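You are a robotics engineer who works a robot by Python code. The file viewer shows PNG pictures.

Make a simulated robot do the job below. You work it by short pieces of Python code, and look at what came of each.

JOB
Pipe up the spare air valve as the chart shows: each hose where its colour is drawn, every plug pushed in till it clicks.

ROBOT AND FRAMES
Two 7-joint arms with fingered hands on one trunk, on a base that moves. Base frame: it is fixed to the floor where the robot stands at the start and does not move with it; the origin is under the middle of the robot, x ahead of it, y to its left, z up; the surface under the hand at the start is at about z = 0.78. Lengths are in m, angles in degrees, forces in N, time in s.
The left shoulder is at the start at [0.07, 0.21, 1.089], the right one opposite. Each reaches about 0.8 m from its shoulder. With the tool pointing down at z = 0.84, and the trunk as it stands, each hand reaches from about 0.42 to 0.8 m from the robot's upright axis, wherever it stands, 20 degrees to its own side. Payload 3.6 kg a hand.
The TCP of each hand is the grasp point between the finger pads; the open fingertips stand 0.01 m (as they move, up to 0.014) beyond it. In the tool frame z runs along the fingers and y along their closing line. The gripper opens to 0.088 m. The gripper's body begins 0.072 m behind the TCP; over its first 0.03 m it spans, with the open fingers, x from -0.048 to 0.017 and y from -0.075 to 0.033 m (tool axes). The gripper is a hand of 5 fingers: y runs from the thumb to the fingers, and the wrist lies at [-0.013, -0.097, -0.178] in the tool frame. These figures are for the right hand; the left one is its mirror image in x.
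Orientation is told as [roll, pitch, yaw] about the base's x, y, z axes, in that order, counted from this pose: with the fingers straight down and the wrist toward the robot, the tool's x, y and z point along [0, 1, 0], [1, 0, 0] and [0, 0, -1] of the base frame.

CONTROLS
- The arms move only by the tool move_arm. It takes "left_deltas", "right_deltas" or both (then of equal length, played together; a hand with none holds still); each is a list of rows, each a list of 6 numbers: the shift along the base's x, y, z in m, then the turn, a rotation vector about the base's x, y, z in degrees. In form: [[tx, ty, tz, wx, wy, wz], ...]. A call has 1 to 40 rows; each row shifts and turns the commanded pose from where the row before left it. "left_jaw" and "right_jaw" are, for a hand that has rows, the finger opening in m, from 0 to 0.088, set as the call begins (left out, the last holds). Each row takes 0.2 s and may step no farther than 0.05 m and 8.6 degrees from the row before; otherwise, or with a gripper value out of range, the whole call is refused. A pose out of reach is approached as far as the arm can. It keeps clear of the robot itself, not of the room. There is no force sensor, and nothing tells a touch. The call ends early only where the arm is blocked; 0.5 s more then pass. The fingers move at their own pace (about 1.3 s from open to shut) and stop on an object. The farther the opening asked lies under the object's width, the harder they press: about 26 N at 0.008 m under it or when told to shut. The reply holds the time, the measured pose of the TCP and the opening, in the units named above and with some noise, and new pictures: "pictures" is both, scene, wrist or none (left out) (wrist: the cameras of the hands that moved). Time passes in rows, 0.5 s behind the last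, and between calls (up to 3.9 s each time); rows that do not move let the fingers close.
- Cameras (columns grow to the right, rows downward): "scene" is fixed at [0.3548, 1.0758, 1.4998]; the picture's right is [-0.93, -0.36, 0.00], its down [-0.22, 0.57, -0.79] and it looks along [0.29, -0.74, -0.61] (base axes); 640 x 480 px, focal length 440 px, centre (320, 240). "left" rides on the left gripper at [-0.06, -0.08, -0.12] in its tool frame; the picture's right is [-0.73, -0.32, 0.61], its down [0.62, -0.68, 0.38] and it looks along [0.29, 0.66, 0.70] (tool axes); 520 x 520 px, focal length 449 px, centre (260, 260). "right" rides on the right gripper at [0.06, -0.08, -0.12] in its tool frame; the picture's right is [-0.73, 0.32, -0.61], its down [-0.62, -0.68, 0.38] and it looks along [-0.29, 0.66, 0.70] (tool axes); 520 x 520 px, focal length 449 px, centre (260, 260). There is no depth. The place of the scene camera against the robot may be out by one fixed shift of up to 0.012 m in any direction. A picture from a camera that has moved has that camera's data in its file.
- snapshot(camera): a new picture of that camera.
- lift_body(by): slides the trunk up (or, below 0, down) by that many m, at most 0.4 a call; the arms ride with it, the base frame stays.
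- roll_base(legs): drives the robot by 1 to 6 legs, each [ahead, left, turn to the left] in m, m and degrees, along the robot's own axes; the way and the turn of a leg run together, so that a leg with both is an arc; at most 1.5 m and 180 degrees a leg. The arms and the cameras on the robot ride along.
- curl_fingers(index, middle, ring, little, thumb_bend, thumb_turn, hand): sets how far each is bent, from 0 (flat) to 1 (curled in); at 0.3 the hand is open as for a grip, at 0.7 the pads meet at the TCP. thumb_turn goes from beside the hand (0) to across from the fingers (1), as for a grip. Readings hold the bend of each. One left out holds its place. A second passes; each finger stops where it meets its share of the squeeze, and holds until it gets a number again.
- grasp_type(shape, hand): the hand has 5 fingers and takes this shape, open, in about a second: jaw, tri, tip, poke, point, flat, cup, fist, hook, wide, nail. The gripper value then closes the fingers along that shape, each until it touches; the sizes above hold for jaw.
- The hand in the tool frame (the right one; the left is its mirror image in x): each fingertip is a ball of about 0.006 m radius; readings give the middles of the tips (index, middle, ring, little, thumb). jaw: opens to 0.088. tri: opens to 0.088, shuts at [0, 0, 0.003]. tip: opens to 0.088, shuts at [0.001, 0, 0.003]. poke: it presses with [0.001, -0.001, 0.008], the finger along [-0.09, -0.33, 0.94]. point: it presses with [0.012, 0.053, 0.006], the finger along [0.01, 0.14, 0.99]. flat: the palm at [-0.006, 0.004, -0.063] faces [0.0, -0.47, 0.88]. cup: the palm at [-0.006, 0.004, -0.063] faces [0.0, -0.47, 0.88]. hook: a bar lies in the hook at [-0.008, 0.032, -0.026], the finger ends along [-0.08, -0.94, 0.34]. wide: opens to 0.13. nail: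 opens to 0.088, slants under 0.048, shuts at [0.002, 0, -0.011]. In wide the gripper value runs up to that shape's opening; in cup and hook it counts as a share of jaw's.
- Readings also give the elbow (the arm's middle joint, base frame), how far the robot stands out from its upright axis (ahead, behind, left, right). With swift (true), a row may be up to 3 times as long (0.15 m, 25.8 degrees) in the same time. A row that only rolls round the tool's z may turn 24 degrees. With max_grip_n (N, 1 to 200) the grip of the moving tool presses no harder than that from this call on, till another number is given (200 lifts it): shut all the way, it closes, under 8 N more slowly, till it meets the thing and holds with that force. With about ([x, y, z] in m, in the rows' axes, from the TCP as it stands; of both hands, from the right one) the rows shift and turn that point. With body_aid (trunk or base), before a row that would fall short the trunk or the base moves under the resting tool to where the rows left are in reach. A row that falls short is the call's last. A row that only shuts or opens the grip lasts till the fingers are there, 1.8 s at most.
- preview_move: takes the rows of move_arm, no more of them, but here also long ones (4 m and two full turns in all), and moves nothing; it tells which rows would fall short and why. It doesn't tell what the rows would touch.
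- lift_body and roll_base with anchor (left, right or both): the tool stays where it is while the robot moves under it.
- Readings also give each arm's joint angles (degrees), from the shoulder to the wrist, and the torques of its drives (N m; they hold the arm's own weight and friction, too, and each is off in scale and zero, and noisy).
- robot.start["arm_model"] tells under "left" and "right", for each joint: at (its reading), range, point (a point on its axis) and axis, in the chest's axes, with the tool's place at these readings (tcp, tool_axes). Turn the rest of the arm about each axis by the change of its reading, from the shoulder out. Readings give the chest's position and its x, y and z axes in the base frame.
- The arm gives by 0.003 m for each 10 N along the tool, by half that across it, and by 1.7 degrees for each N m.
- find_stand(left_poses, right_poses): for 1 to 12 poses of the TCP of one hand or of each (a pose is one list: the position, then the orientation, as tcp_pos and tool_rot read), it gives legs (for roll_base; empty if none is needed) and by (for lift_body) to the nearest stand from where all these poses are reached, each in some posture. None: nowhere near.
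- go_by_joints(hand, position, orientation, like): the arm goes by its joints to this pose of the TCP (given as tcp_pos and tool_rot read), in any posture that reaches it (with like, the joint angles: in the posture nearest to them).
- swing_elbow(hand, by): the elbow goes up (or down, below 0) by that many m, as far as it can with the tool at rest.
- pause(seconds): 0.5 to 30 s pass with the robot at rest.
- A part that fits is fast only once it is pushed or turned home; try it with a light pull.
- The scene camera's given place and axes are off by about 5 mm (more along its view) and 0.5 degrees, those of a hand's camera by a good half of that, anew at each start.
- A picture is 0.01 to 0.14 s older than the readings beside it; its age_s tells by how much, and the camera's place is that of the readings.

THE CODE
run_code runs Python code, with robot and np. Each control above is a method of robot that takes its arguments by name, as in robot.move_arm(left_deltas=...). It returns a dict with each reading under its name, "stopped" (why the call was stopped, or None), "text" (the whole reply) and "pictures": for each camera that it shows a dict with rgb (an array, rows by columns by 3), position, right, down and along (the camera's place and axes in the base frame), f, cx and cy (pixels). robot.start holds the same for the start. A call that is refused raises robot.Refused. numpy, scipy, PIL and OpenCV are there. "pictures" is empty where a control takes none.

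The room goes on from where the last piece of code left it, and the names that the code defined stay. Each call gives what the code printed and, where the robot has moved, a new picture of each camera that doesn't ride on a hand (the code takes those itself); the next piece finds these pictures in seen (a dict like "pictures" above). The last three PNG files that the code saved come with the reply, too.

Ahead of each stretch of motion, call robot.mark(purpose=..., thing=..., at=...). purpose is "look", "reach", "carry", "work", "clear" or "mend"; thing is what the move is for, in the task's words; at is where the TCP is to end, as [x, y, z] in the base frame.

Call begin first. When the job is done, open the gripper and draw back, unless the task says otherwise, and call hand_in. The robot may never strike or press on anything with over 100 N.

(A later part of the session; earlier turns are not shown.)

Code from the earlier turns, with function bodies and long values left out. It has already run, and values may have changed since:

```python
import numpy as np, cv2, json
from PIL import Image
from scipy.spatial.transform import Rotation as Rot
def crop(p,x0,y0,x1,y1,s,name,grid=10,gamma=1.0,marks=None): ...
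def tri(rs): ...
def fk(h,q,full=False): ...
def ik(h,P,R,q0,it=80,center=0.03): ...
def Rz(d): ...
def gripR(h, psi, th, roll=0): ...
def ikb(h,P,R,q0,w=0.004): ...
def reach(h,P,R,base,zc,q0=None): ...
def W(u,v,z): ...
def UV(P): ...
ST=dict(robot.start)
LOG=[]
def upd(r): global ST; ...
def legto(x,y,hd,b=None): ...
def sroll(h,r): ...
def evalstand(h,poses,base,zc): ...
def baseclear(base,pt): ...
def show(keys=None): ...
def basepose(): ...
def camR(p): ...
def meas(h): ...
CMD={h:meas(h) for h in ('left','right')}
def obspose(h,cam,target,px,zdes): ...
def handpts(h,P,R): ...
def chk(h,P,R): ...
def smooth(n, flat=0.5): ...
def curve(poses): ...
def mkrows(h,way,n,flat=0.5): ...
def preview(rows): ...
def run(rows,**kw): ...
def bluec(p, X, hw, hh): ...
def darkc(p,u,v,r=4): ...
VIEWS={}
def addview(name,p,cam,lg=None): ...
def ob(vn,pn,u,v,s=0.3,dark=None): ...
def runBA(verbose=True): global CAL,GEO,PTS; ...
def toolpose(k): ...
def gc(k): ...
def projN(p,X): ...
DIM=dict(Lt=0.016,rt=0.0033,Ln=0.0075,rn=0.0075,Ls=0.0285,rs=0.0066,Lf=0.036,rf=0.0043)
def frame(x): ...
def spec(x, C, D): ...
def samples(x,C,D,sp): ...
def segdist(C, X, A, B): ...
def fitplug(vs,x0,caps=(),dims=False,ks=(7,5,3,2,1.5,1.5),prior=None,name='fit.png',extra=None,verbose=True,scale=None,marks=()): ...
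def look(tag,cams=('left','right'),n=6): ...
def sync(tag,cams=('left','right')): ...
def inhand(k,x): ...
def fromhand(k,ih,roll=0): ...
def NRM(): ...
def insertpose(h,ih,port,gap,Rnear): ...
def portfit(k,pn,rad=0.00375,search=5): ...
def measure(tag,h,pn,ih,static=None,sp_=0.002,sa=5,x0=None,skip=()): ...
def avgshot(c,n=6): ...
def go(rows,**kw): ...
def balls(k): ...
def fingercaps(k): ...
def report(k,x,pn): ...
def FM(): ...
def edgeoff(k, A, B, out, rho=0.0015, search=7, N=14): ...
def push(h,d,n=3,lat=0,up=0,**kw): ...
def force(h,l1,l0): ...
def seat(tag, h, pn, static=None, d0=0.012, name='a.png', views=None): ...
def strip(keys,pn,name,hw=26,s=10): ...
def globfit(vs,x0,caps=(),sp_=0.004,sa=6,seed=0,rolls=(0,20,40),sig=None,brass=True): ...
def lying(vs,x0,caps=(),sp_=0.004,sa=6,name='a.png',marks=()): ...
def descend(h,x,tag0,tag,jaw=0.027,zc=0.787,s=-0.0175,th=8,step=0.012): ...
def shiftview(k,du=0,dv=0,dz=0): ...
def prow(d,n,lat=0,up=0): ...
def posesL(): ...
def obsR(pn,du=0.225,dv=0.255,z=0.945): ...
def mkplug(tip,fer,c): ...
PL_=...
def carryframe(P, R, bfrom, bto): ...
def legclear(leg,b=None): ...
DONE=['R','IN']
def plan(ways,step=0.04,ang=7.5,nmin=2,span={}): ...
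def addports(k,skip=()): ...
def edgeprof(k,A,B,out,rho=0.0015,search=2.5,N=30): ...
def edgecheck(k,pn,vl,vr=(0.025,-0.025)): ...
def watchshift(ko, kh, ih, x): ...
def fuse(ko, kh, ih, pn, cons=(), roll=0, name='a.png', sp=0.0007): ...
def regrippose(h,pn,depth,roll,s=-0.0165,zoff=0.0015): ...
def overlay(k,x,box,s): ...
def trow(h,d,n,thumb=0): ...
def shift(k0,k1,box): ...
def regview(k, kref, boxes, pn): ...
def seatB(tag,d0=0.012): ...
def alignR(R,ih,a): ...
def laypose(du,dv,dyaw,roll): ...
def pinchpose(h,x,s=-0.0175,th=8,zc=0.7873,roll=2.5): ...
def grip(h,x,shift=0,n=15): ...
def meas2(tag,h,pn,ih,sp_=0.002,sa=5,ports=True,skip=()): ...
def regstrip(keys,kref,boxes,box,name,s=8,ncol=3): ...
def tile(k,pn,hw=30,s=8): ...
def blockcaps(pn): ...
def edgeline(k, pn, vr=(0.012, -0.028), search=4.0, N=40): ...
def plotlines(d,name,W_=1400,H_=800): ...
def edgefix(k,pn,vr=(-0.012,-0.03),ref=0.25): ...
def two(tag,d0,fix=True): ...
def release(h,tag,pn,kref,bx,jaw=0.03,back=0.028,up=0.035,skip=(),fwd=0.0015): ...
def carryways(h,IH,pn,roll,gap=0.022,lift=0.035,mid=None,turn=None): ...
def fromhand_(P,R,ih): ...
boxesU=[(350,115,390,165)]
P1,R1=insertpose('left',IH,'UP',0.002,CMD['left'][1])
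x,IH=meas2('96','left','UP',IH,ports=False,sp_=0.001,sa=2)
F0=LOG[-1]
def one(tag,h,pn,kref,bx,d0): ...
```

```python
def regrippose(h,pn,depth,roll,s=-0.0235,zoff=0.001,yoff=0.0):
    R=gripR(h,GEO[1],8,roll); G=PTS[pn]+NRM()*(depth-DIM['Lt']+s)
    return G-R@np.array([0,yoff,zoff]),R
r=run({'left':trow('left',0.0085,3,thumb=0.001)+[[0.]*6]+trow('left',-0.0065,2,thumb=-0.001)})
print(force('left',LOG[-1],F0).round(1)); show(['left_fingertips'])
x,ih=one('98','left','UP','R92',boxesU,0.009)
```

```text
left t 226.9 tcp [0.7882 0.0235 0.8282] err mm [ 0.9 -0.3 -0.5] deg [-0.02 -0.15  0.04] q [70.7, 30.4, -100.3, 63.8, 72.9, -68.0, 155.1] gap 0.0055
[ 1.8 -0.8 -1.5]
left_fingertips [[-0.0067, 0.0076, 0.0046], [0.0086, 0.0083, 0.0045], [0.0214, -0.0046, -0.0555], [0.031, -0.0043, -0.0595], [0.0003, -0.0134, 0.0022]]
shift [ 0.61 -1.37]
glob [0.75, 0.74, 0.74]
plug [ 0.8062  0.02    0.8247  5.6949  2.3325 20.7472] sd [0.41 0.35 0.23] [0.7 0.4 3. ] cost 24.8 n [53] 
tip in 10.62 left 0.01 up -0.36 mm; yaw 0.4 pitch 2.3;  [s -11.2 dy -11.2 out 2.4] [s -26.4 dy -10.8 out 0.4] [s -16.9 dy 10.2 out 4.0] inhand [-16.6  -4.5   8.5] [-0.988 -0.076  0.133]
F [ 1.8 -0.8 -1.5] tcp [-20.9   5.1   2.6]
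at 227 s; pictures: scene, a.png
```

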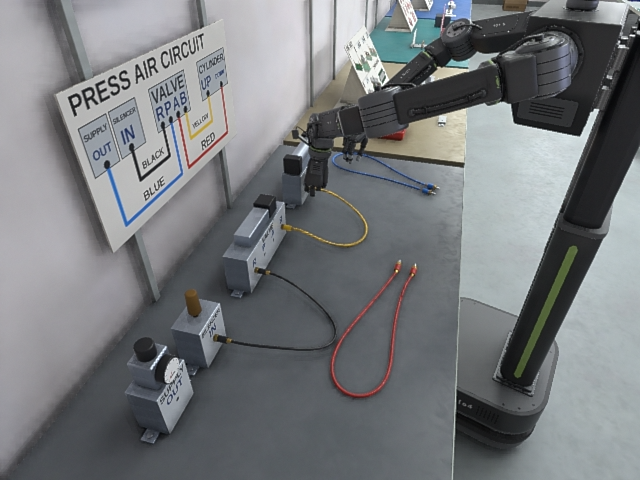

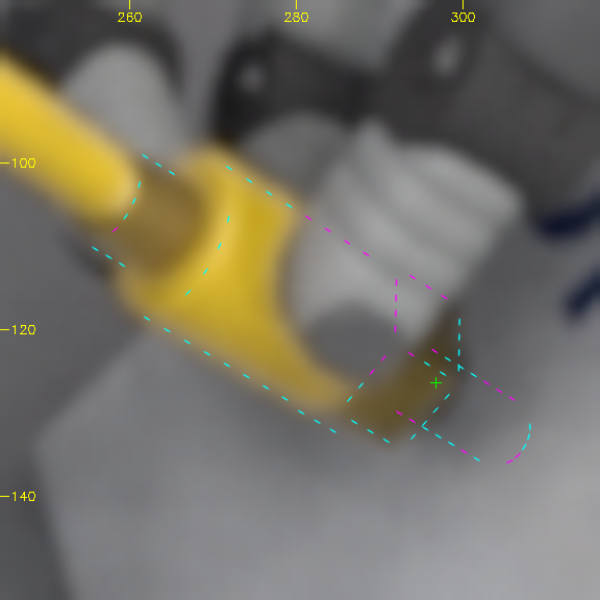

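```python
Pg,Rg=regrippose('left','UP',0.0098,-30); print((FM().T@(Pg-PTS['UP'])*1e3).round(1))
robot.mark(purpose='work',thing='yellow plug in cylinder port UP: take it further back to press it home',at=[float(v) for v in Pg])
rows=plan({'left':[(Pg,Rg)]},step=0.008,ang=5); rows['left']=[[0.]*6]+rows['left']
r=go(rows,left_jaw=0.021); show(['left_fingertips'])
def blockcaps(pn,vr=(-0.06,0.06)):
    O=PTS[pn]; F=FM()
    return [(O+F@[u,vr[0],0.049],O+F@[u,vr[1],0.049],0.0072) for u in(0.0055,0.012,0.02)]
def two(tag,h,pn,kref,bx,d0,fix=True,vr=(-0.012,-0.03)):
    o='left' if h=='right' else 'right'; k,ko=h[0].upper()+tag,o[0].upper()+tag
    if k not in VIEWS: look(tag); print('shift',regview(ko,kref,bx,pn),'edge',edgefix(k,pn,vr) if fix else None)
    caps=fingercaps(k)+blockcaps(pn,(-0.034,0.06) if pn=='B' else (-0.06,0.06))
    g=globfit([ko,k],np.r_[PTS[pn]+NRM()*(d0-0.014),GEO[1],0,0],caps=caps,sp_=0.0015,sa=2)
    xs=fitplug([ko,k],g,caps=caps,name='a.png',ks=(2.5,2,1.5),verbose=False); ih=report(k,xs,pn)
    print('F',force(h,LOG[-1],F0).round(1),'tcp',(FM().T@(np.array(ST[h+'_tcp_pos'])-PTS[pn])*1e3).round(1)); return xs,ih
boxesU=[(350,115,390,165),(385,5,455,65)]
x,ih=two('99','left','UP','R92',boxesU,0.0098)
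Image.fromarray(np.hstack([VIEWS[k]['p']['rgb'] for k in('L99','R99')])).save('b.png')
```

```text
[-27.8   0.5   0.9]
left t 228.9 tcp [0.7825 0.0178 0.8253] err mm [ 0.7 -0.5 -1.1] deg [-0.02  0.17  0.07] q [70.4, 30.9, -100.5, 65.3, 72.2, -67.0, 152.4] gap 0.0204
left_fingertips [[-0.0071, 0.0153, 0.004], [0.0077, 0.0157, 0.0038], [0.0205, -0.0058, -0.0474], [0.031, -0.0072, -0.0535], [-0.0006, -0.018, 0.0036]]
shift [ 0.645 -0.955] edge -0.15
glob [1.64, 1.63, 1.51]
tip in 8.68 left 0.56 up -1.31 mm; yaw 2.5 pitch -1.1;  [s -13.6 dy -16.0 out -2.5] [s -28.3 dy -17.1 out -4.2] [s -21.6 dy 16.9 out -3.1] inhand [-21.6  -0.1   3.3] [-0.99   0.045  0.131]
F [-0.3  0.6  1.3] tcp [-27.1  -0.1  -0.3]
at 229 s; pictures: scene, a.png, b.png
```

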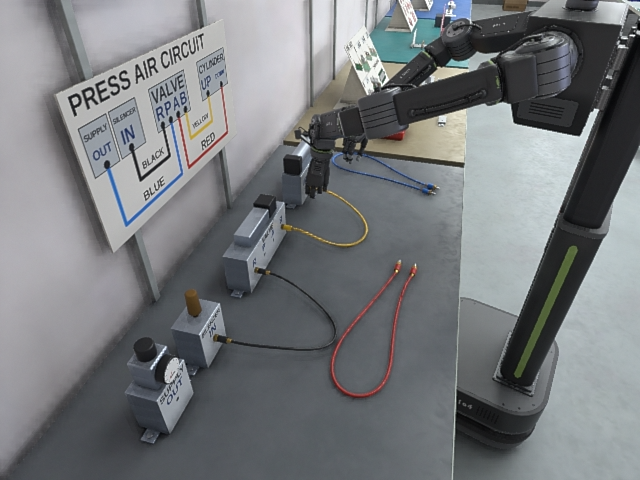

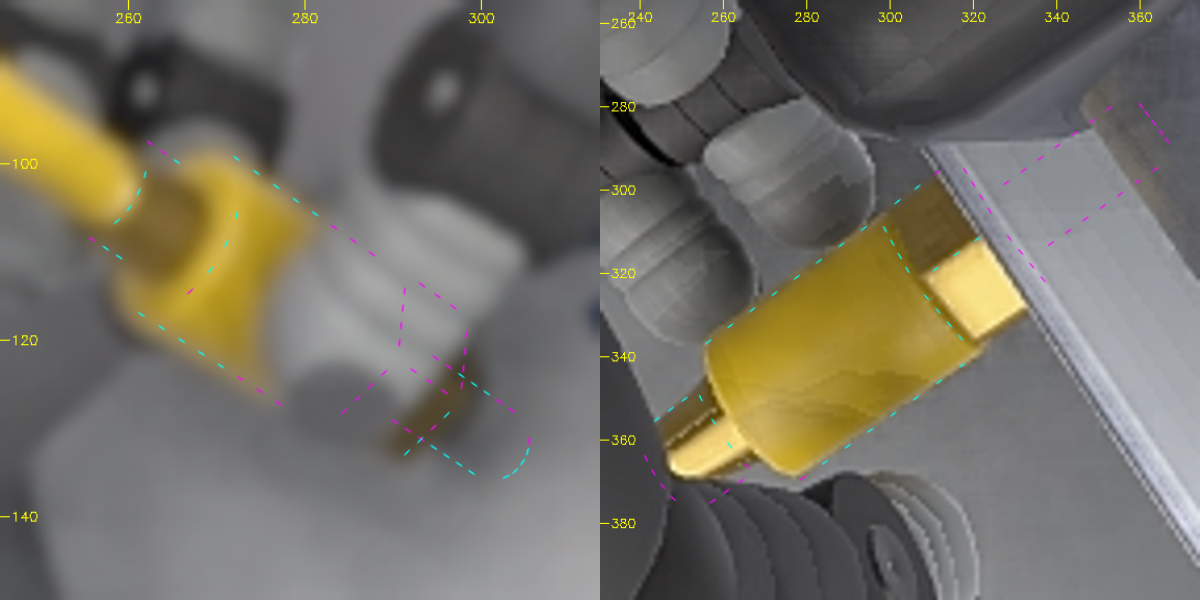

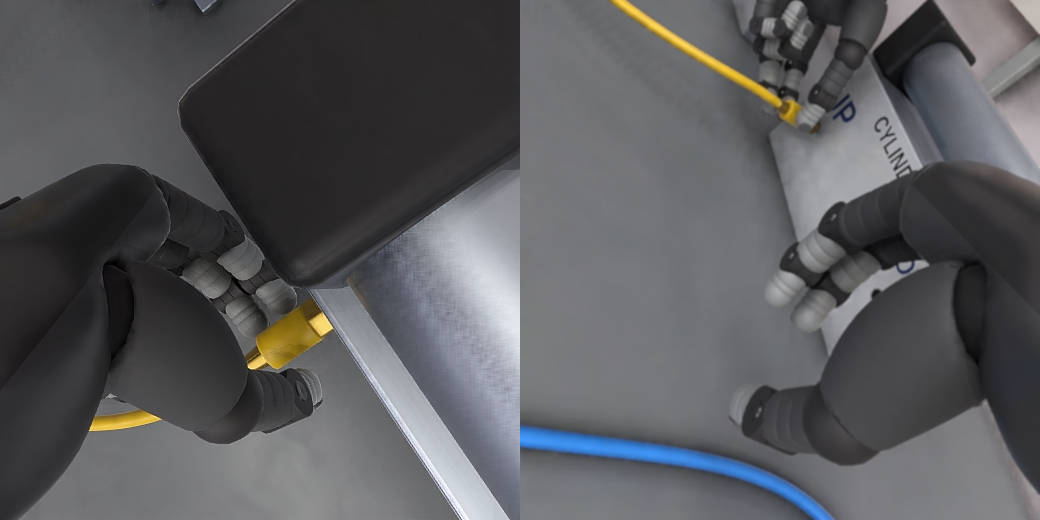

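```python
F0=LOG[-1]
v=-0.0022*NRM()-0.0006*CMD['left'][1][:,2]
r=run({'left':[[*map(float,v),0,0,0]]})
r=run({'left':[[0.]*6]},left_jaw=0.0,max_grip_n=26); show(['left_fingertips']); print(force('left',LOG[-1],F0).round(1))
robot.mark(purpose='work',thing='yellow plug in cylinder port UP: press till it clicks',at=[float(v) for v in CMD['left'][0]+NRM()*0.019])
r=run({'left':trow('left',0.019,6,thumb=0.002)}); show(['left_fingertips'])
x,ih=two('100','left','UP','R92',boxesU,0.014)
```

```text
left t 229.7 tcp [0.7812 0.0172 0.8259] err mm [ 1.7 -1.2 -1.1] deg [-0.02  0.17  0.07] q [70.5, 31.3, -100.5, 66.4, 71.9, -67.2, 153.1] gap 0.0204
left t 231.0 tcp [0.7809 0.0184 0.8254] err mm [ 1.4  0.  -1.6] deg [-0.02  0.26  0.22] q [70.4, 31.3, -100.5, 66.4, 72.0, -67.2, 153.1] gap 0.0059
left_fingertips [[-0.0099, 0.0096, 0.0039], [0.0071, 0.0071, 0.0029], [0.0204, -0.006, -0.0486], [0.03, -0.007, -0.0543], [0.0001, -0.0108, 0.0025]]
[ 1.8 -1.7  0.9]
left t 232.6 tcp [0.7885 0.0178 0.8265] err mm [-10.   -0.6  -1.5] deg [-0.    1.04  0.27] q [69.9, 28.5, -99.3, 59.7, 74.0, -67.6, 148.6] gap 0.0031
left_fingertips [[-0.0075, 0.011, 0.0039], [0.0091, 0.0087, 0.0037], [0.0213, -0.0047, -0.0542], [0.0306, -0.0051, -0.0592], [0.0037, -0.0078, 0.0015]]
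shift [0.245 3.77 ] edge 0.35
glob [1.78, 1.73, 1.71]
tip in 14.11 left 1.09 up 0.60 mm; yaw 0.6 pitch -0.3;  [s -14.3 dy -10.4 out -3.1] [s -30.8 dy -8.1 out -5.0] [s -25.7 dy 8.4 out -2.1] inhand [-22.1   0.6   2.6] [-0.992 -0.001  0.125]
F [29.  -3.6  1.8] tcp [-21.2  -0.6   0.9]
at 233 s; pictures: scene, a.png
```

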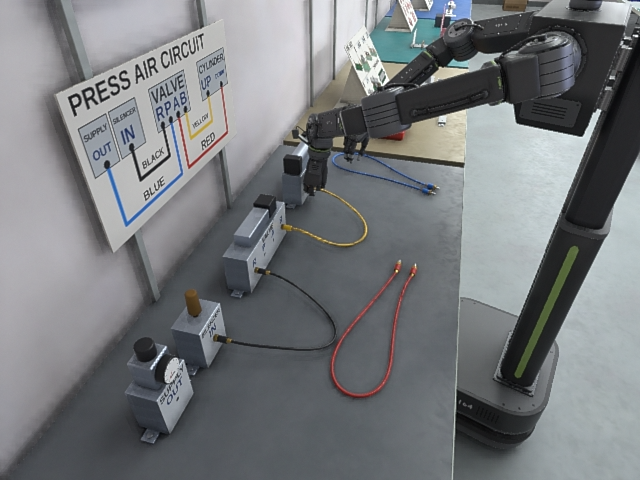

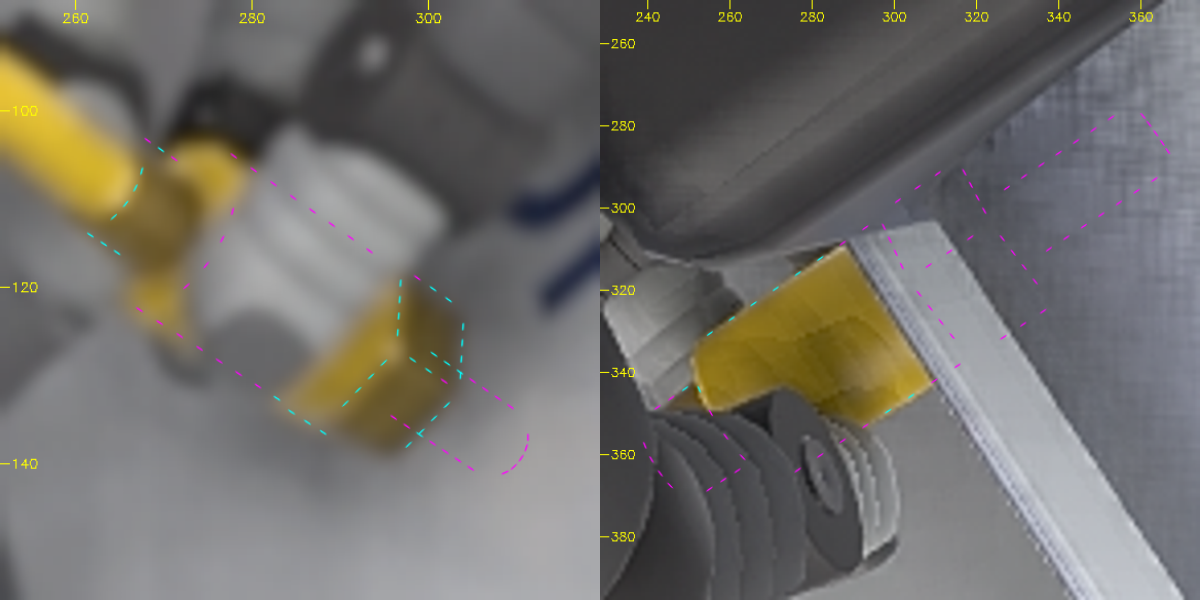

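```python
robot.mark(purpose='work',thing='yellow plug in cylinder port UP: light pull check',at=[float(v) for v in CMD['left'][0]-NRM()*0.016])
r=run({'left':trow('left',-0.0158,5,thumb=-0.002)}); print(force('left',LOG[-1],F0).round(1))
x,ih=two('101','left','UP','R92',boxesU,0.014)
```

```text
left t 233.8 tcp [0.7862 0.0175 0.8263] err mm [ 3.6 -1.2 -0.7] deg [-0.02  0.26  0.22] q [71.8, 30.8, -102.2, 65.4, 73.7, -66.5, 152.7] gap 0.0027
[-3.2 -0.2 -1.5]
shift [-0.14 -3.09] edge -0.0
glob [1.81, 1.76, 1.76]
tip in 14.17 left 0.25 up -0.89 mm; yaw -0.2 pitch -0.4;  [s -14.9 dy -10.1 out -1.8] [s -31.7 dy -5.7 out -2.3] [s -25.1 dy 10.3 out -0.6] inhand [-23.9   1.3   4.6] [-0.99  -0.005  0.144]
F [-3.2 -0.2 -1.5] tcp [-23.5  -0.7   0.7]
at 234 s; pictures: scene, a.png
```

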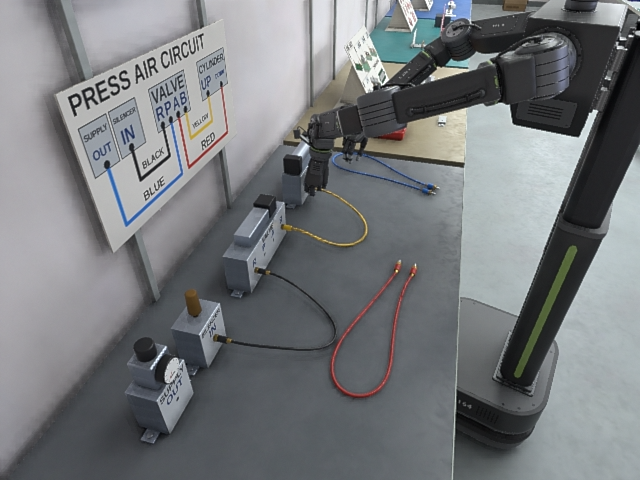

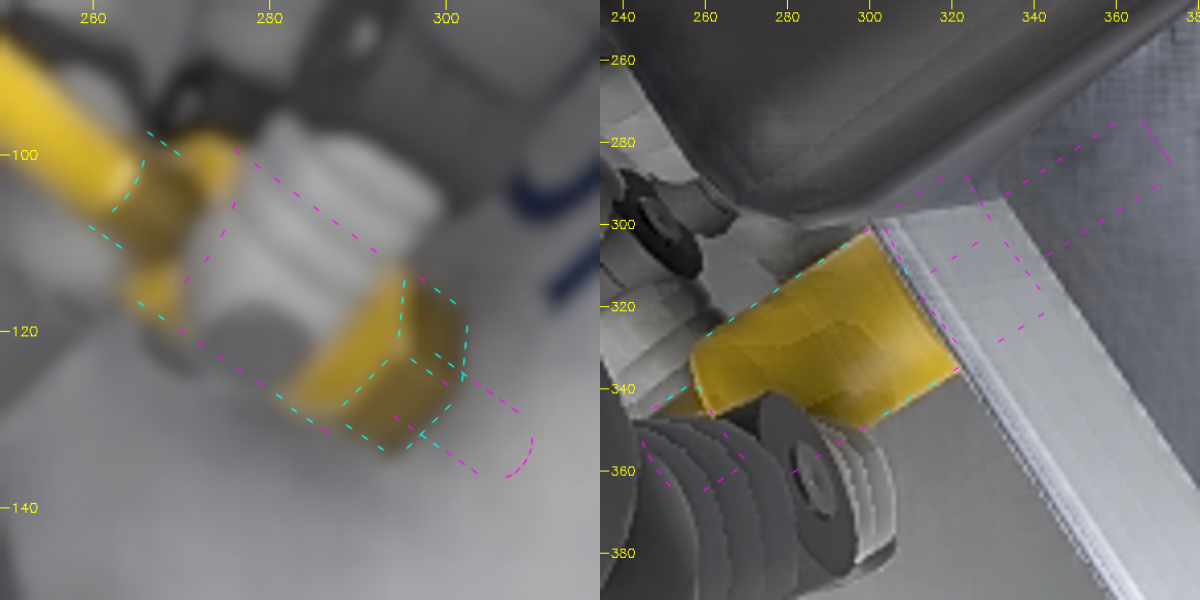

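```python
r=run({'left':trow('left',0.0025,1)})
release('left','102','UP','R92',boxesU,skip=DONE+['UP'],back=0.022); DONE.append('UP')
Image.fromarray(np.hstack([tile('L91','B',30,10),tile('L102','UP',30,10)])).save('b.png')
```

```text
left t 234.3 tcp [0.7863 0.0178 0.8263] err mm [ 1.2 -1.1 -0.7] deg [-0.03  0.34 -0.03] q [71.7, 30.6, -102.1, 64.9, 73.8, -66.5, 152.3] gap 0.0026
left t 236.8 tcp [0.7582 0.0312 0.8555] err mm [ 1.4 -2.5 -1.5] deg [-0.02  0.26 -0.08] q [74.6, 38.7, -102.0, 79.9, 71.5, -70.2, 158.4] gap 0.0312
glob [1.88, 1.79, 1.79]
plug [ 0.8096  0.02    0.8248  2.2053 -1.5922 23.8416] sd [0.07 0.08 0.18] [0.2 0.5 1.3] cost 49.6 n [55, 55] 
tip in 13.99 left -1.17 up -1.18 mm; yaw -3.1 pitch -1.6;  [s -44.7 dy -18.4 out 29.8] [s -59.4 dy -17.6 out 28.7] [s -51.5 dy 23.7 out 29.4] inhand [-45.1   1.1  41.6] [-0.982 -0.035  0.186]
cam [ -8.  12. 183.]
at 237 s; pictures: scene, a.png, b.png
```

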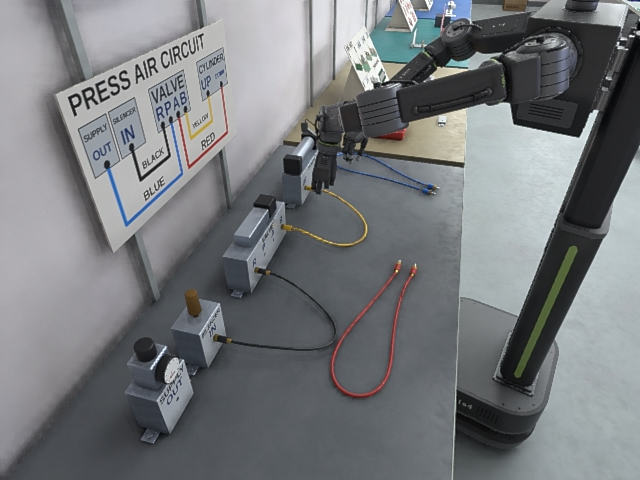

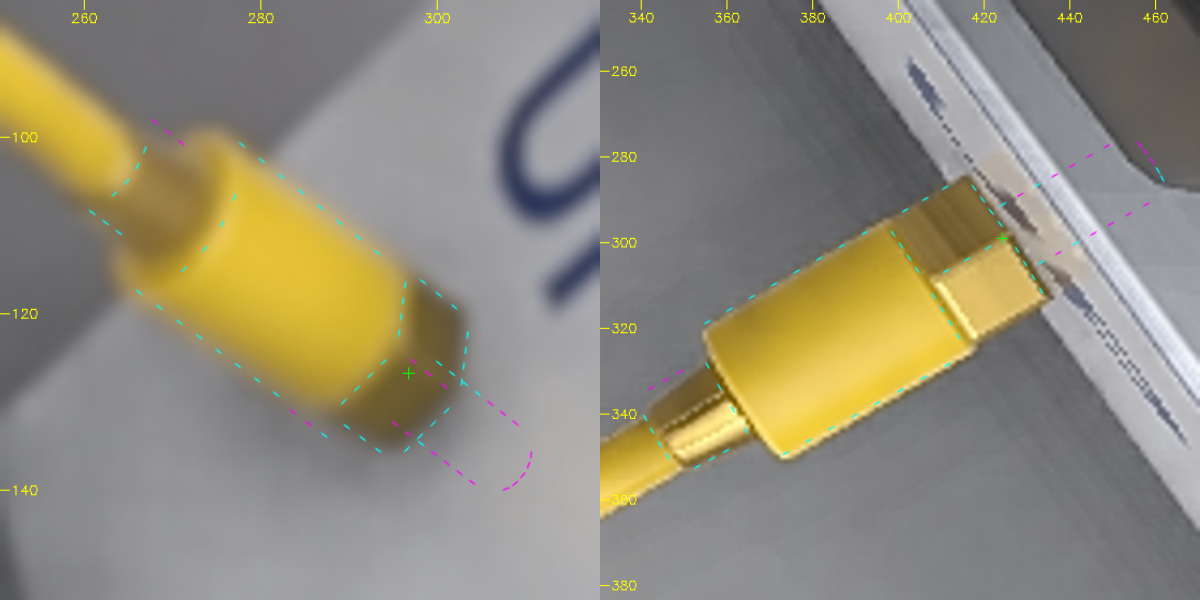

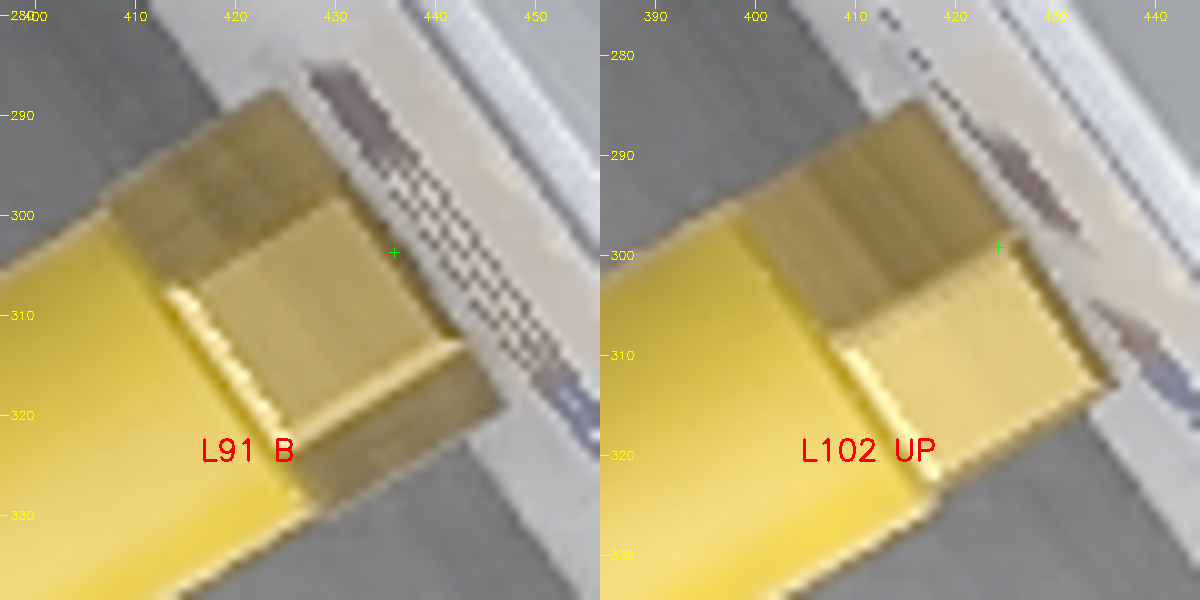

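```python
sync('102',('left',)); CMD['right']=toolpose('R92')
xr=PL_['R1']
Pg,Rg=pinchpose('left',xr,s=-0.0178,zc=0.7875); Pa=Pg+[0,0,0.045]
Po,Ro=obsR('A',du=0.215,dv=0.245,z=0.945)
print(chk('left',Pa,Rg),chk('left',Pg,Rg),chk('right',Po,Ro)); print(handpts('right',Po,Ro)); print(handpts('left',Pg,Rg))
P,R=CMD['left']; Pr,Rr=CMD['right']
def slerp(R,R1,f): return Rot.from_rotvec(Rot.from_matrix(R1@R.T).as_rotvec()*f).as_matrix()@R
rows=plan({'left':[(P+[-0.07,0.04,0.02],slerp(R,Rg,0.22)),(Pa,Rg)],'right':[(Pr+[-0.005,0.08,0.03],slerp(Rr,Ro,0.3)),(Po+[0,-0.06,0.025],slerp(Rr,Ro,0.8)),(Po,Ro)]},span={'right':(0.25,1)}); print(len(rows['left']))
print(robot.preview_move(left_deltas=rows['left'],right_deltas=rows['right'])['text'])
```

```text
(array([ 14.,  97., -90., 129., -42., -40., 138.]), np.float64(0.0), 15, array([0.36, 0.38, 1.26])) (array([ -7.,  89., -71., 120., -45., -41., 140.]), np.float64(0.0), 24, array([0.37, 0.38, 1.22])) (array([ 58., -18., -90.,  38.,  83., -27., -29.]), np.float64(0.0), 5, array([ 0.43, -0.27,  1.1 ]))
{'tcp': [0.701, 0.019, 0.844], 'thumb': [0.676, -0.022, 0.834], 'index': [0.722, 0.063, 0.851], 'little': [0.754, 0.038, 0.87], 'knuck': [0.704, 0.047, 0.9], 'wrist': [0.64, -0.094, 1.001], 'cam': [0.594, -0.033, 0.945]}
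{'tcp': [0.492, 0.195, 0.791], 'thumb': [0.443, 0.199, 0.787], 'index': [0.541, 0.185, 0.791], 'little': [0.543, 0.228, 0.803], 'knuck': [0.525, 0.189, 0.843], 'wrist': [0.392, 0.242, 0.961], 'cam': [0.403, 0.16, 0.914]}
18
every row is in reach
left fingertips at the last pose, as now bent (base frame): [[0.492, 0.235, 0.836], [0.492, 0.25, 0.834], [0.463, 0.27, 0.879], [0.462, 0.281, 0.884], [0.449, 0.243, 0.833]]
right fingertips at the last pose, as now bent (base frame): [[0.699, 0.108, 0.844], [0.712, 0.101, 0.845], [0.707, 0.065, 0.888], [0.715, 0.059, 0.894], [0.687, 0.068, 0.838]]
at 237 s; pictures: scene
```

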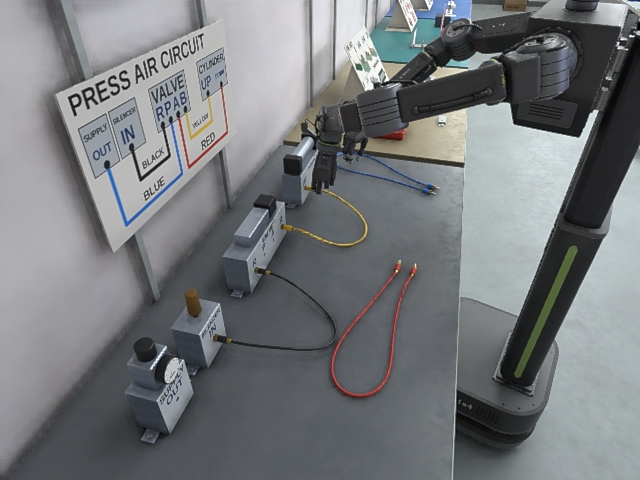

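```python
robot.mark(purpose='reach',thing='first plug of the red hose',at=[float(v) for v in Pg])
r=go(rows,left_jaw=0.025)
look('103'); x=lying(['L103'],xr,caps=fingercaps('L103'),marks=balls('L103'))
addports('R103',skip=DONE); runBA(False)
Image.fromarray(np.hstack([VIEWS[k]['p']['rgb'] for k in('L103','R103')])).save('b.png')
```

```text
left t 242.9 tcp [0.4709 0.2439 0.8362] err mm [-0.   2.   0.7] deg [-0.3   0.4  -0.27] q [57.9, 99.1, -129.6, 128.0, -38.7, -35.3, 130.2] gap 0.0245
right t 242.9 tcp [0.6963 0.0862 0.8438] err mm [ 0.6 -1.5 -0.4] deg [-0.16  0.06 -0.24] q [55.3, -18.4, -84.7, 36.8, -101.0, 28.5, 147.9] gap 0.031
glob [1.2, 1.09, 1.08]
plug [  0.4704   0.2218   0.7889 -88.5404   0.6138  -5.8692] sd [0.12 0.14 0.24] [0.7 1.5 1.4] cost 12.5 n [56] 
R103 P [276.35  69.6 ] off [-0.53  0.23] res 0.053 con 0.75
R103 A [293.83 121.54] off [-0.69  0.28] res 0.053 con 0.78
at 243 s; pictures: scene, a.png, b.png
```

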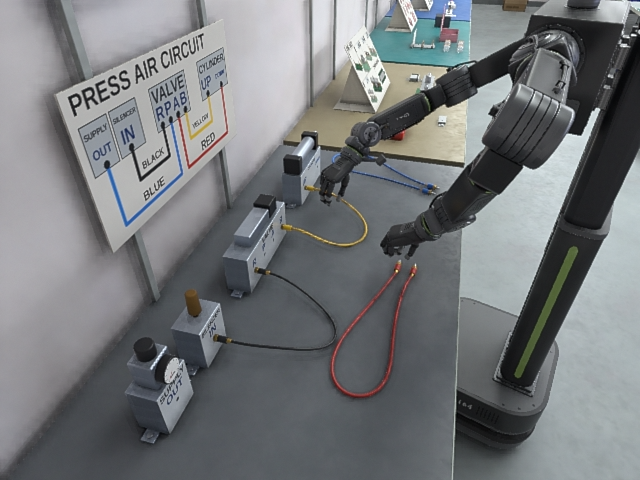

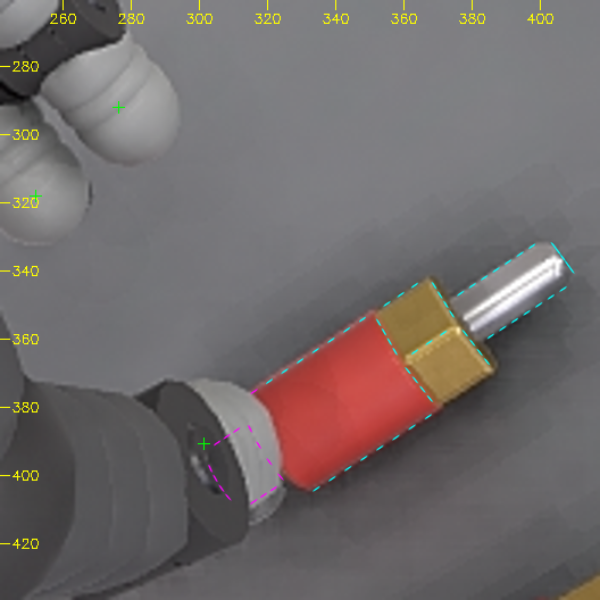

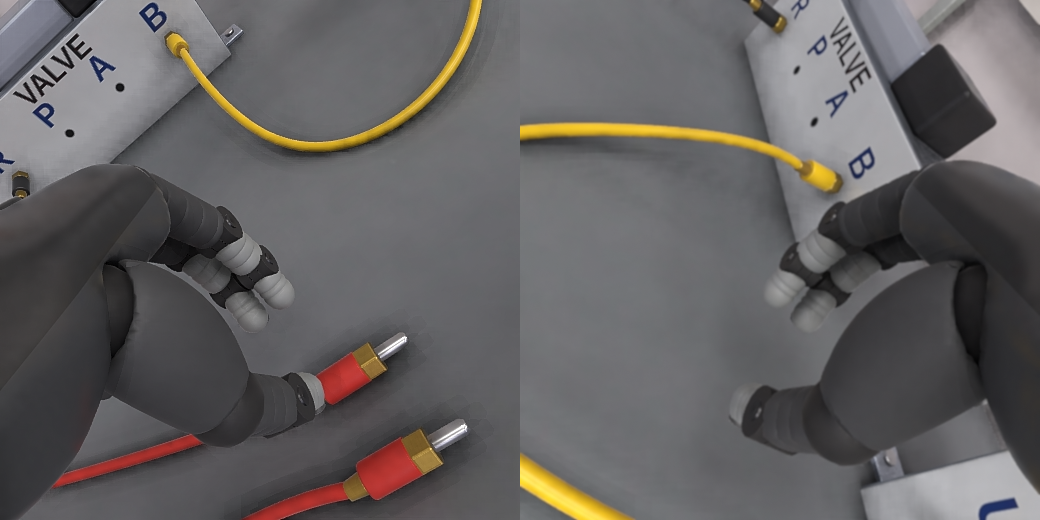

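```python
PL_['R2']=lying(['L103'],PL_['R2'],caps=fingercaps('L103'),name=None)
x=descend('left',x,'103','104',jaw=0.025,zc=0.7874,s=-0.0178); show(['left_fingertips'])
```

```text
glob [1.14, 1.09, 1.09]
plug [  0.4319   0.2218   0.7875 -89.4009   0.8938  47.3015] sd [0.11 0.08 0.42] [0.1 0.3 1.1] cost 16.1 n [71] 
left t 244.6 tcp [0.4712 0.24   0.792 ] err mm [0.4 0.  1.6] deg [ 0.2  -0.09  0.15] q [54.9, 88.1, -133.4, 121.2, -43.5, -44.3, 140.8] gap 0.0245
glob [1.17, 1.08, 1.07]
plug [  0.4715   0.2222   0.789  -89.0919   0.8494  -3.9581] sd [0.15 0.08 0.21] [0.4 0.5 1.3] cost 21.5 n [62] 
tip in -318.85 left -172.12 up -36.36 mm; yaw -94.4 pitch 0.8;  [s -11.2 dy -19.2 out 0.4] [s -25.0 dy -17.0 out -1.5] [s -17.7 dy 19.2 out 0.0] inhand [-17.6   0.5   5.3] [-0.992 -0.011  0.122]
ball z [np.float64(0.7901), np.float64(0.7879), np.float64(0.7878)]
left_fingertips [[-0.0067, 0.0198, 0.0035], [0.0072, 0.0178, 0.0037], [0.0217, -0.0065, -0.046], [0.031, -0.0074, -0.0524], [0.0002, -0.0185, 0.0031]]
at 245 s; pictures: scene, a.png
```

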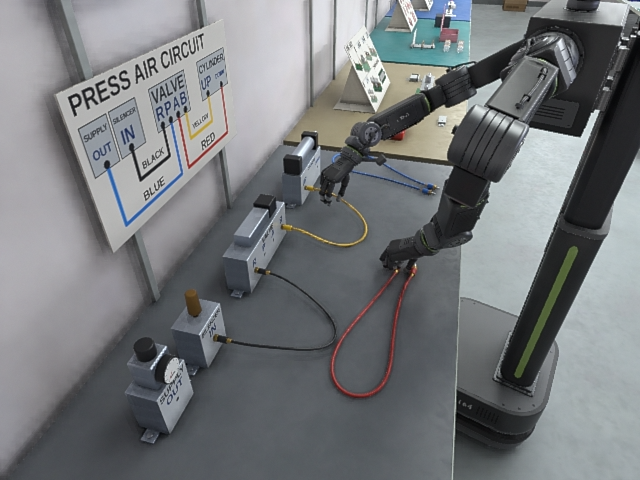

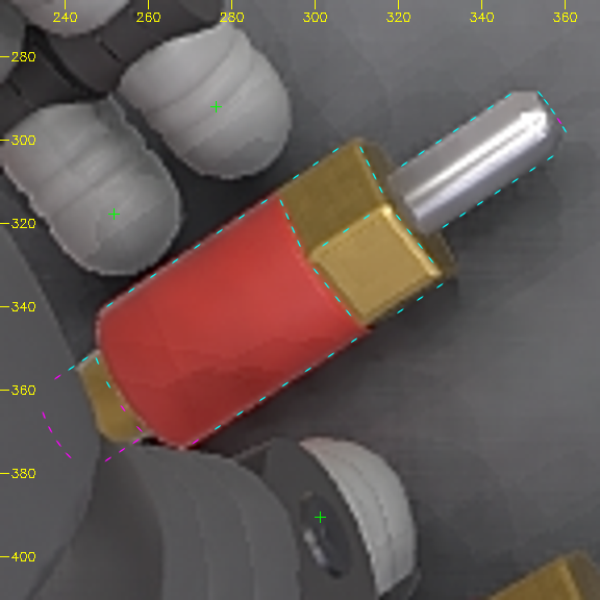

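```python
def gripcheck(h,x,tag,pn,shift=0,n=15):
    grip(h,x,shift,n); look(tag,(h,)); k=h[0].upper()+tag
    g=globfit([k],x,caps=fingercaps(k),sig=[0.002,0.002,0.0003,4,1.0])
    x=fitplug([k],g,caps=fingercaps(k),name='a.png',ks=(2,1.5),prior=[.02,.02,.0004,20,1.5,60],marks=balls(k)); IH=report(k,x,pn); sync(tag,(h,)); return x,IH
x,IH=gripcheck('left',x,'105','A')
P1,R1,psi0,dpsi=carryways('left',IH,'A',-30); P,R=CMD['left']; print(P1,psi0,dpsi)
ways=[(P+[0.004,0,0.035],gripR('left',psi0+4,8,1))]+[(np.array([*p,0.85]),gripR('left',psi0+f*dpsi,8,ro)) for p,f,ro in [((0.55,0.25),0.45,-12),((0.65,0.275),0.85,-26)]]+[(P1,R1)]
rows=plan({'left':ways}); print(len(rows['left']),robot.preview_move(left_deltas=rows['left'])['text'])
```

```text
left t 245.9 tcp [0.4714 0.2402 0.792 ] err mm [0.6 0.2 1.6] deg [ 0.2  -0.09  0.15] q [54.9, 88.1, -133.4, 121.2, -43.6, -44.3, 140.9] gap 0.0086
left_fingertips [[-0.0081, 0.0095, 0.0044], [0.0075, 0.0109, 0.0026], [0.0207, -0.0066, -0.0484], [0.0301, -0.0068, -0.0545], [-0.0002, -0.0102, 0.0024]]
left_bend [0.66, 0.66, 0.97, 0.98, 0.66, 1.0]
glob [1.22, 1.06, 1.06]
plug [  0.4713   0.2224   0.788  -87.6642  -0.8941   0.7036] sd [0.57 0.13 0.83] [0.8 0.9 1.2] cost 9.3 n [50] 
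tip in -318.74 left -51.71 up -37.73 mm; yaw -93.0 pitch -0.9;  [s -9.4 dy -9.7 out 0.3] [s -25.1 dy -11.3 out -0.3] [s -17.7 dy 9.9 out 1.1] inhand [-17.4  -0.1   6.2] [-0.988  0.013  0.153]
[0.7303 0.2865 0.8283] -87.6641780427372 92.99174058062181
20 every row is in reach
left fingertips at the last pose, as now bent (base frame): [[0.737, 0.292, 0.82], [0.723, 0.291, 0.819], [0.7, 0.299, 0.87], [0.69, 0.3, 0.873], [0.731, 0.275, 0.831]]
at 246 s; pictures: scene, a.png
```

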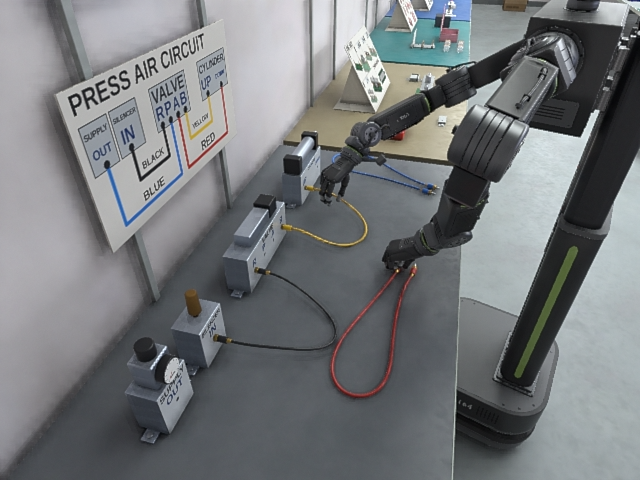

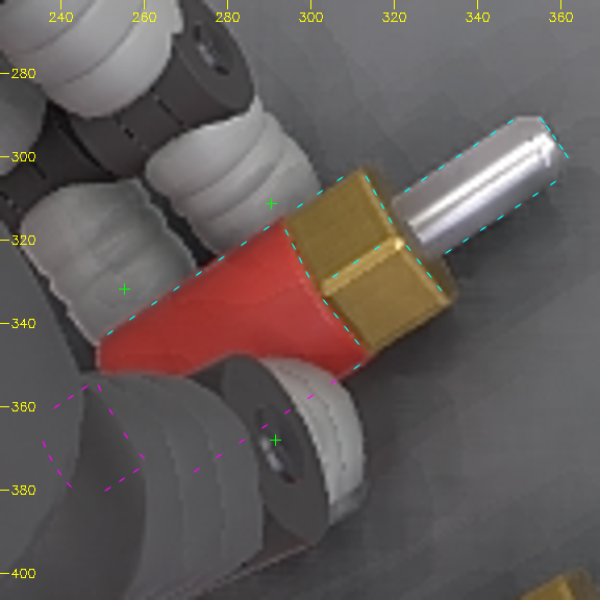

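```python
robot.mark(purpose='carry',thing='red plug to valve port A',at=[float(v) for v in P1])
r=go(rows); show(['left_fingertips'])
boxesA=[(325,145,360,185),(395,50,480,160)]
look('106'); print(regview('R106','R103',boxesA,'A'))
x,IH=meas2('106','left','A',IH,ports=True,skip=DONE)
Image.fromarray(np.hstack([VIEWS[k]['p']['rgb'] for k in('L106','R106')])).save('b.png')
```

```text
left t 250.4 tcp [0.73   0.2854 0.8269] err mm [-0.3 -1.1 -1.4] deg [-0.22  0.1  -0.06] q [64.4, 66.1, -97.7, 76.5, 74.6, -54.6, 129.1] gap 0.0077
left_fingertips [[-0.0082, 0.0093, 0.003], [0.0084, 0.0094, 0.003], [0.021, -0.0041, -0.0549], [0.0308, -0.0048, -0.0591], [0.0001, -0.0107, 0.0016]]
[ 0.365 -0.285]
L106 P [312.68 118.5 ] off [-1.13  0.32] res 0.121 con 0.63
glob [1.97, 1.93, 1.84]
plug [ 0.7484  0.2842  0.8245  1.5277 -0.9296 32.6799] sd [0.06 0.04 0.14] [0.2 0.4 1.2] cost 28.5 n [45, 50] 
tip in -22.38 left -2.84 up -1.23 mm; yaw -3.8 pitch -0.9;  [s -10.2 dy -10.5 out 2.0] [s -26.5 dy -10.0 out -1.2] [s -17.9 dy 9.8 out 1.9] inhand [-17.4  -1.6   7. ] [-0.979 -0.037  0.198]
at 250 s; pictures: scene, a.png, b.png
```

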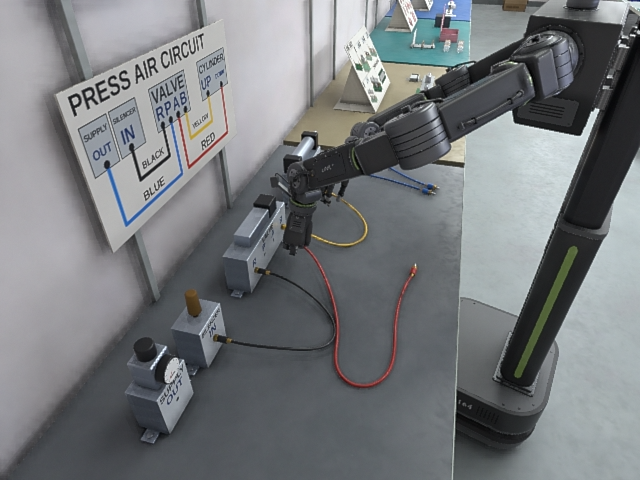

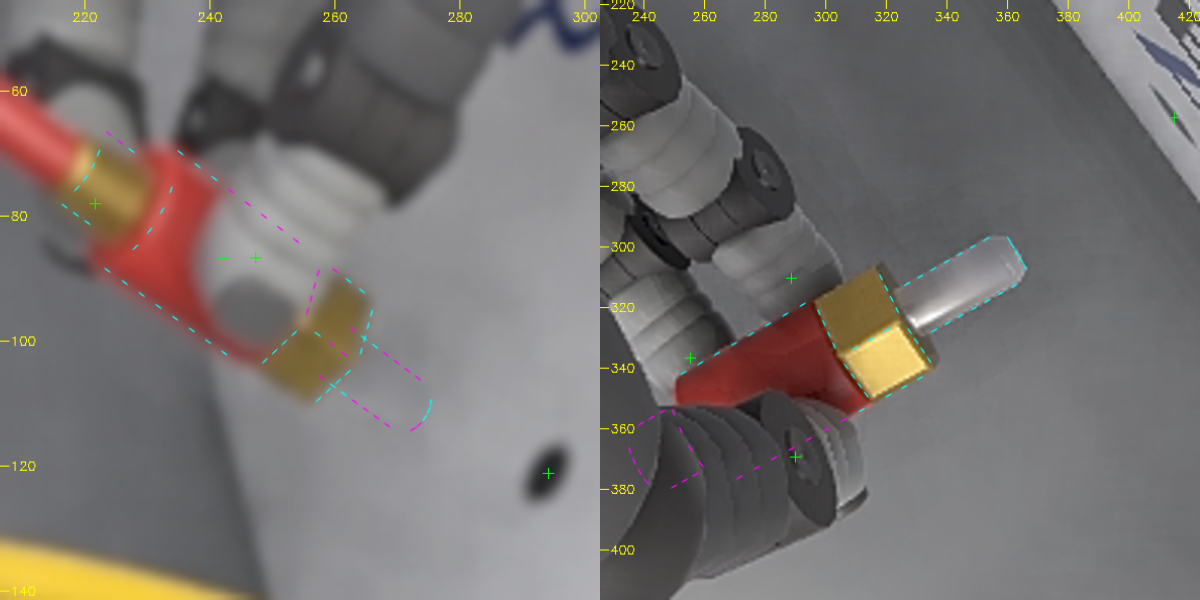

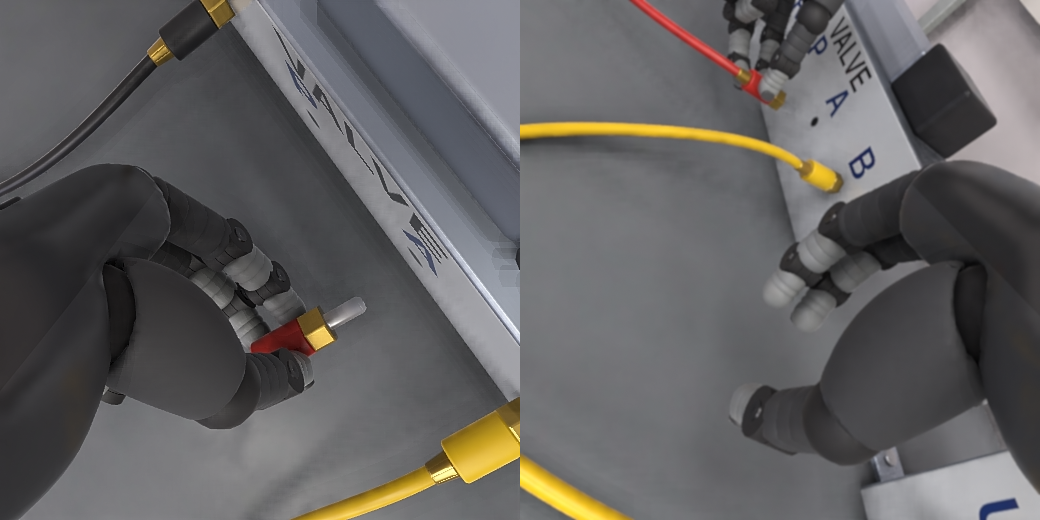

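```python
boxesA=[(325,145,360,185)]
sync('106',('left',))
P1,R1=insertpose('left',IH,'A',0.002,CMD['left'][1])
robot.mark(purpose='work',thing='red plug into valve port A',at=[float(v) for v in P1+NRM()*0.016])
r=go(plan({'left':[(P1,R1)]},step=0.009,ang=4))
look('107'); print(regview('R107','R103',boxesA,'A'))
x,IH=meas2('107','left','A',IH,ports=False,sp_=0.001,sa=2); show(['left_fingertips'])
Image.fromarray(VIEWS['L107']['p']['rgb']).save('b.png')
```

```text
left t 251.6 tcp [0.7497 0.2868 0.8292] err mm [-0.1 -2.   1.2] deg [0.05 0.21 0.13] q [64.6, 63.1, -96.7, 71.6, 75.2, -55.4, 131.1] gap 0.0078
[ 0.29 -0.07]
glob [1.98, 1.97, 1.86]
plug [ 0.7682  0.2867  0.8255  6.5164 -0.925  31.7969] sd [0.06 0.04 0.12] [0.2 0.4 1.2] cost 38.0 n [53, 50] 
tip in -2.36 left -1.06 up -0.25 mm; yaw 1.2 pitch -0.9;  [s -11.5 dy -10.2 out 2.5] [s -26.0 dy -9.9 out -0.7] [s -17.9 dy 10.0 out 2.3] inhand [-17.1  -0.9   7.5] [-0.979 -0.015  0.202]
left_fingertips [[-0.0065, 0.0094, 0.0027], [0.0084, 0.0094, 0.003], [0.021, -0.0041, -0.0549], [0.0308, -0.0048, -0.0591], [0.0001, -0.0107, 0.0016]]
at 252 s; pictures: scene, a.png, b.png
```

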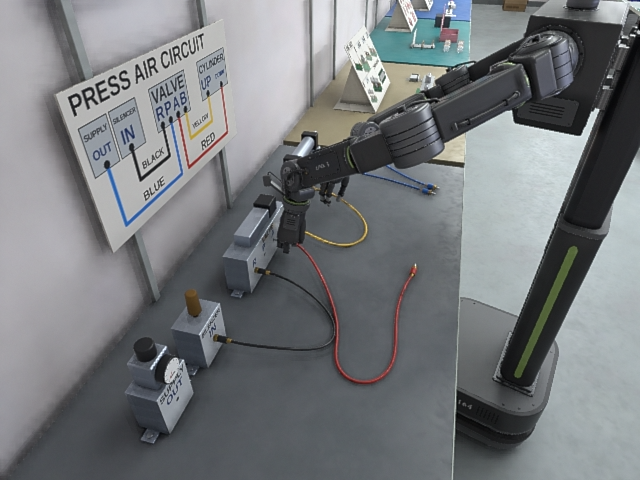

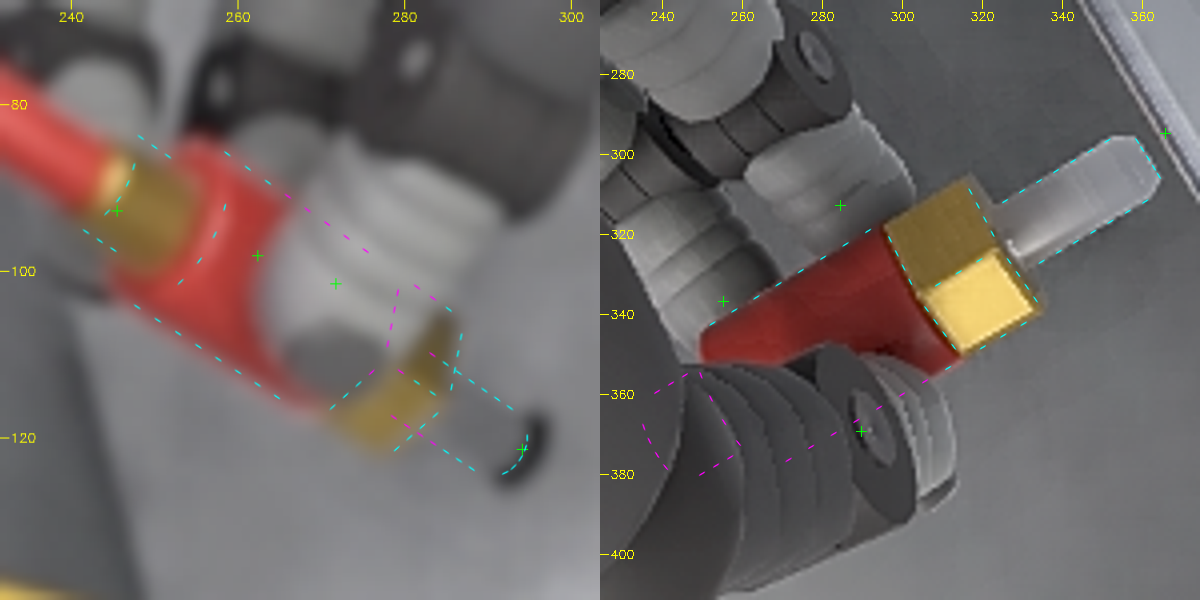

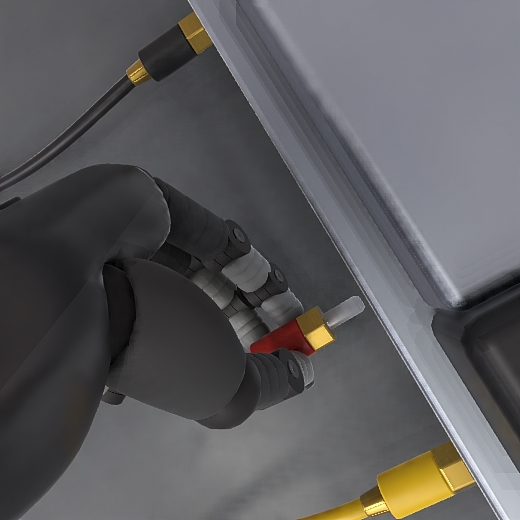

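```python
F0=LOG[-1]
r=run({'left':prow(0.0018,1,0.0008,0.0001)+prow(0.009,3)}); show(['left_fingertips'])
x,ih=one('108','left','A','R103',boxesA,0.004)
print([(k,(FM().T@(gc(k)['position']-PTS['R'])*1e3).round(0)) for k in('L106','L107')])
Image.fromarray(np.hstack([crop(VIEWS['L107']['p'],150,0,230,80,8,None,gamma=0.6),crop(VIEWS['L107']['p'],415,425,495,505,8,None,gamma=0.6),crop(VIEWS['L106']['p'],170,0,250,80,8,None,gamma=0.6)])).save('b.png')
```

```text
left t 252.9 tcp [0.759  0.2915 0.8272] err mm [-1.5  0.9 -0.9] deg [0.14 0.31 0.18] q [64.4, 61.3, -96.1, 67.7, 76.7, -55.6, 128.4] gap 0.0078
left_fingertips [[-0.0065, 0.0094, 0.0027], [0.006, 0.0103, 0.0033], [0.021, -0.0041, -0.0549], [0.0308, -0.0048, -0.0591], [0.0019, -0.0109, 0.0018]]
shift [0.49 0.93]
glob [0.79, 0.79, 0.78]
plug [ 0.7742  0.2888  0.8253  3.4627 -1.0441 30.6257] sd [0.43 0.4  0.25] [0.8 0.4 2.6] cost 15.9 n [44] 
tip in 3.76 left -0.20 up -0.51 mm; yaw -1.9 pitch -1.0;  [s -9.7 dy -11.5 out 2.6] [s -21.8 dy -11.6 out -0.7] [s -16.8 dy 9.2 out 1.9] inhand [-14.6  -2.7   7.5] [-0.972 -0.062  0.227]
F [ 4.9 -1.6  1.7] tcp [-25.1   4.3   1.7]
[('L106', array([ -16., -123.,  155.])), ('L107', array([   2., -121.,  157.]))]
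at 253 s; pictures: scene, a.png, b.png
```

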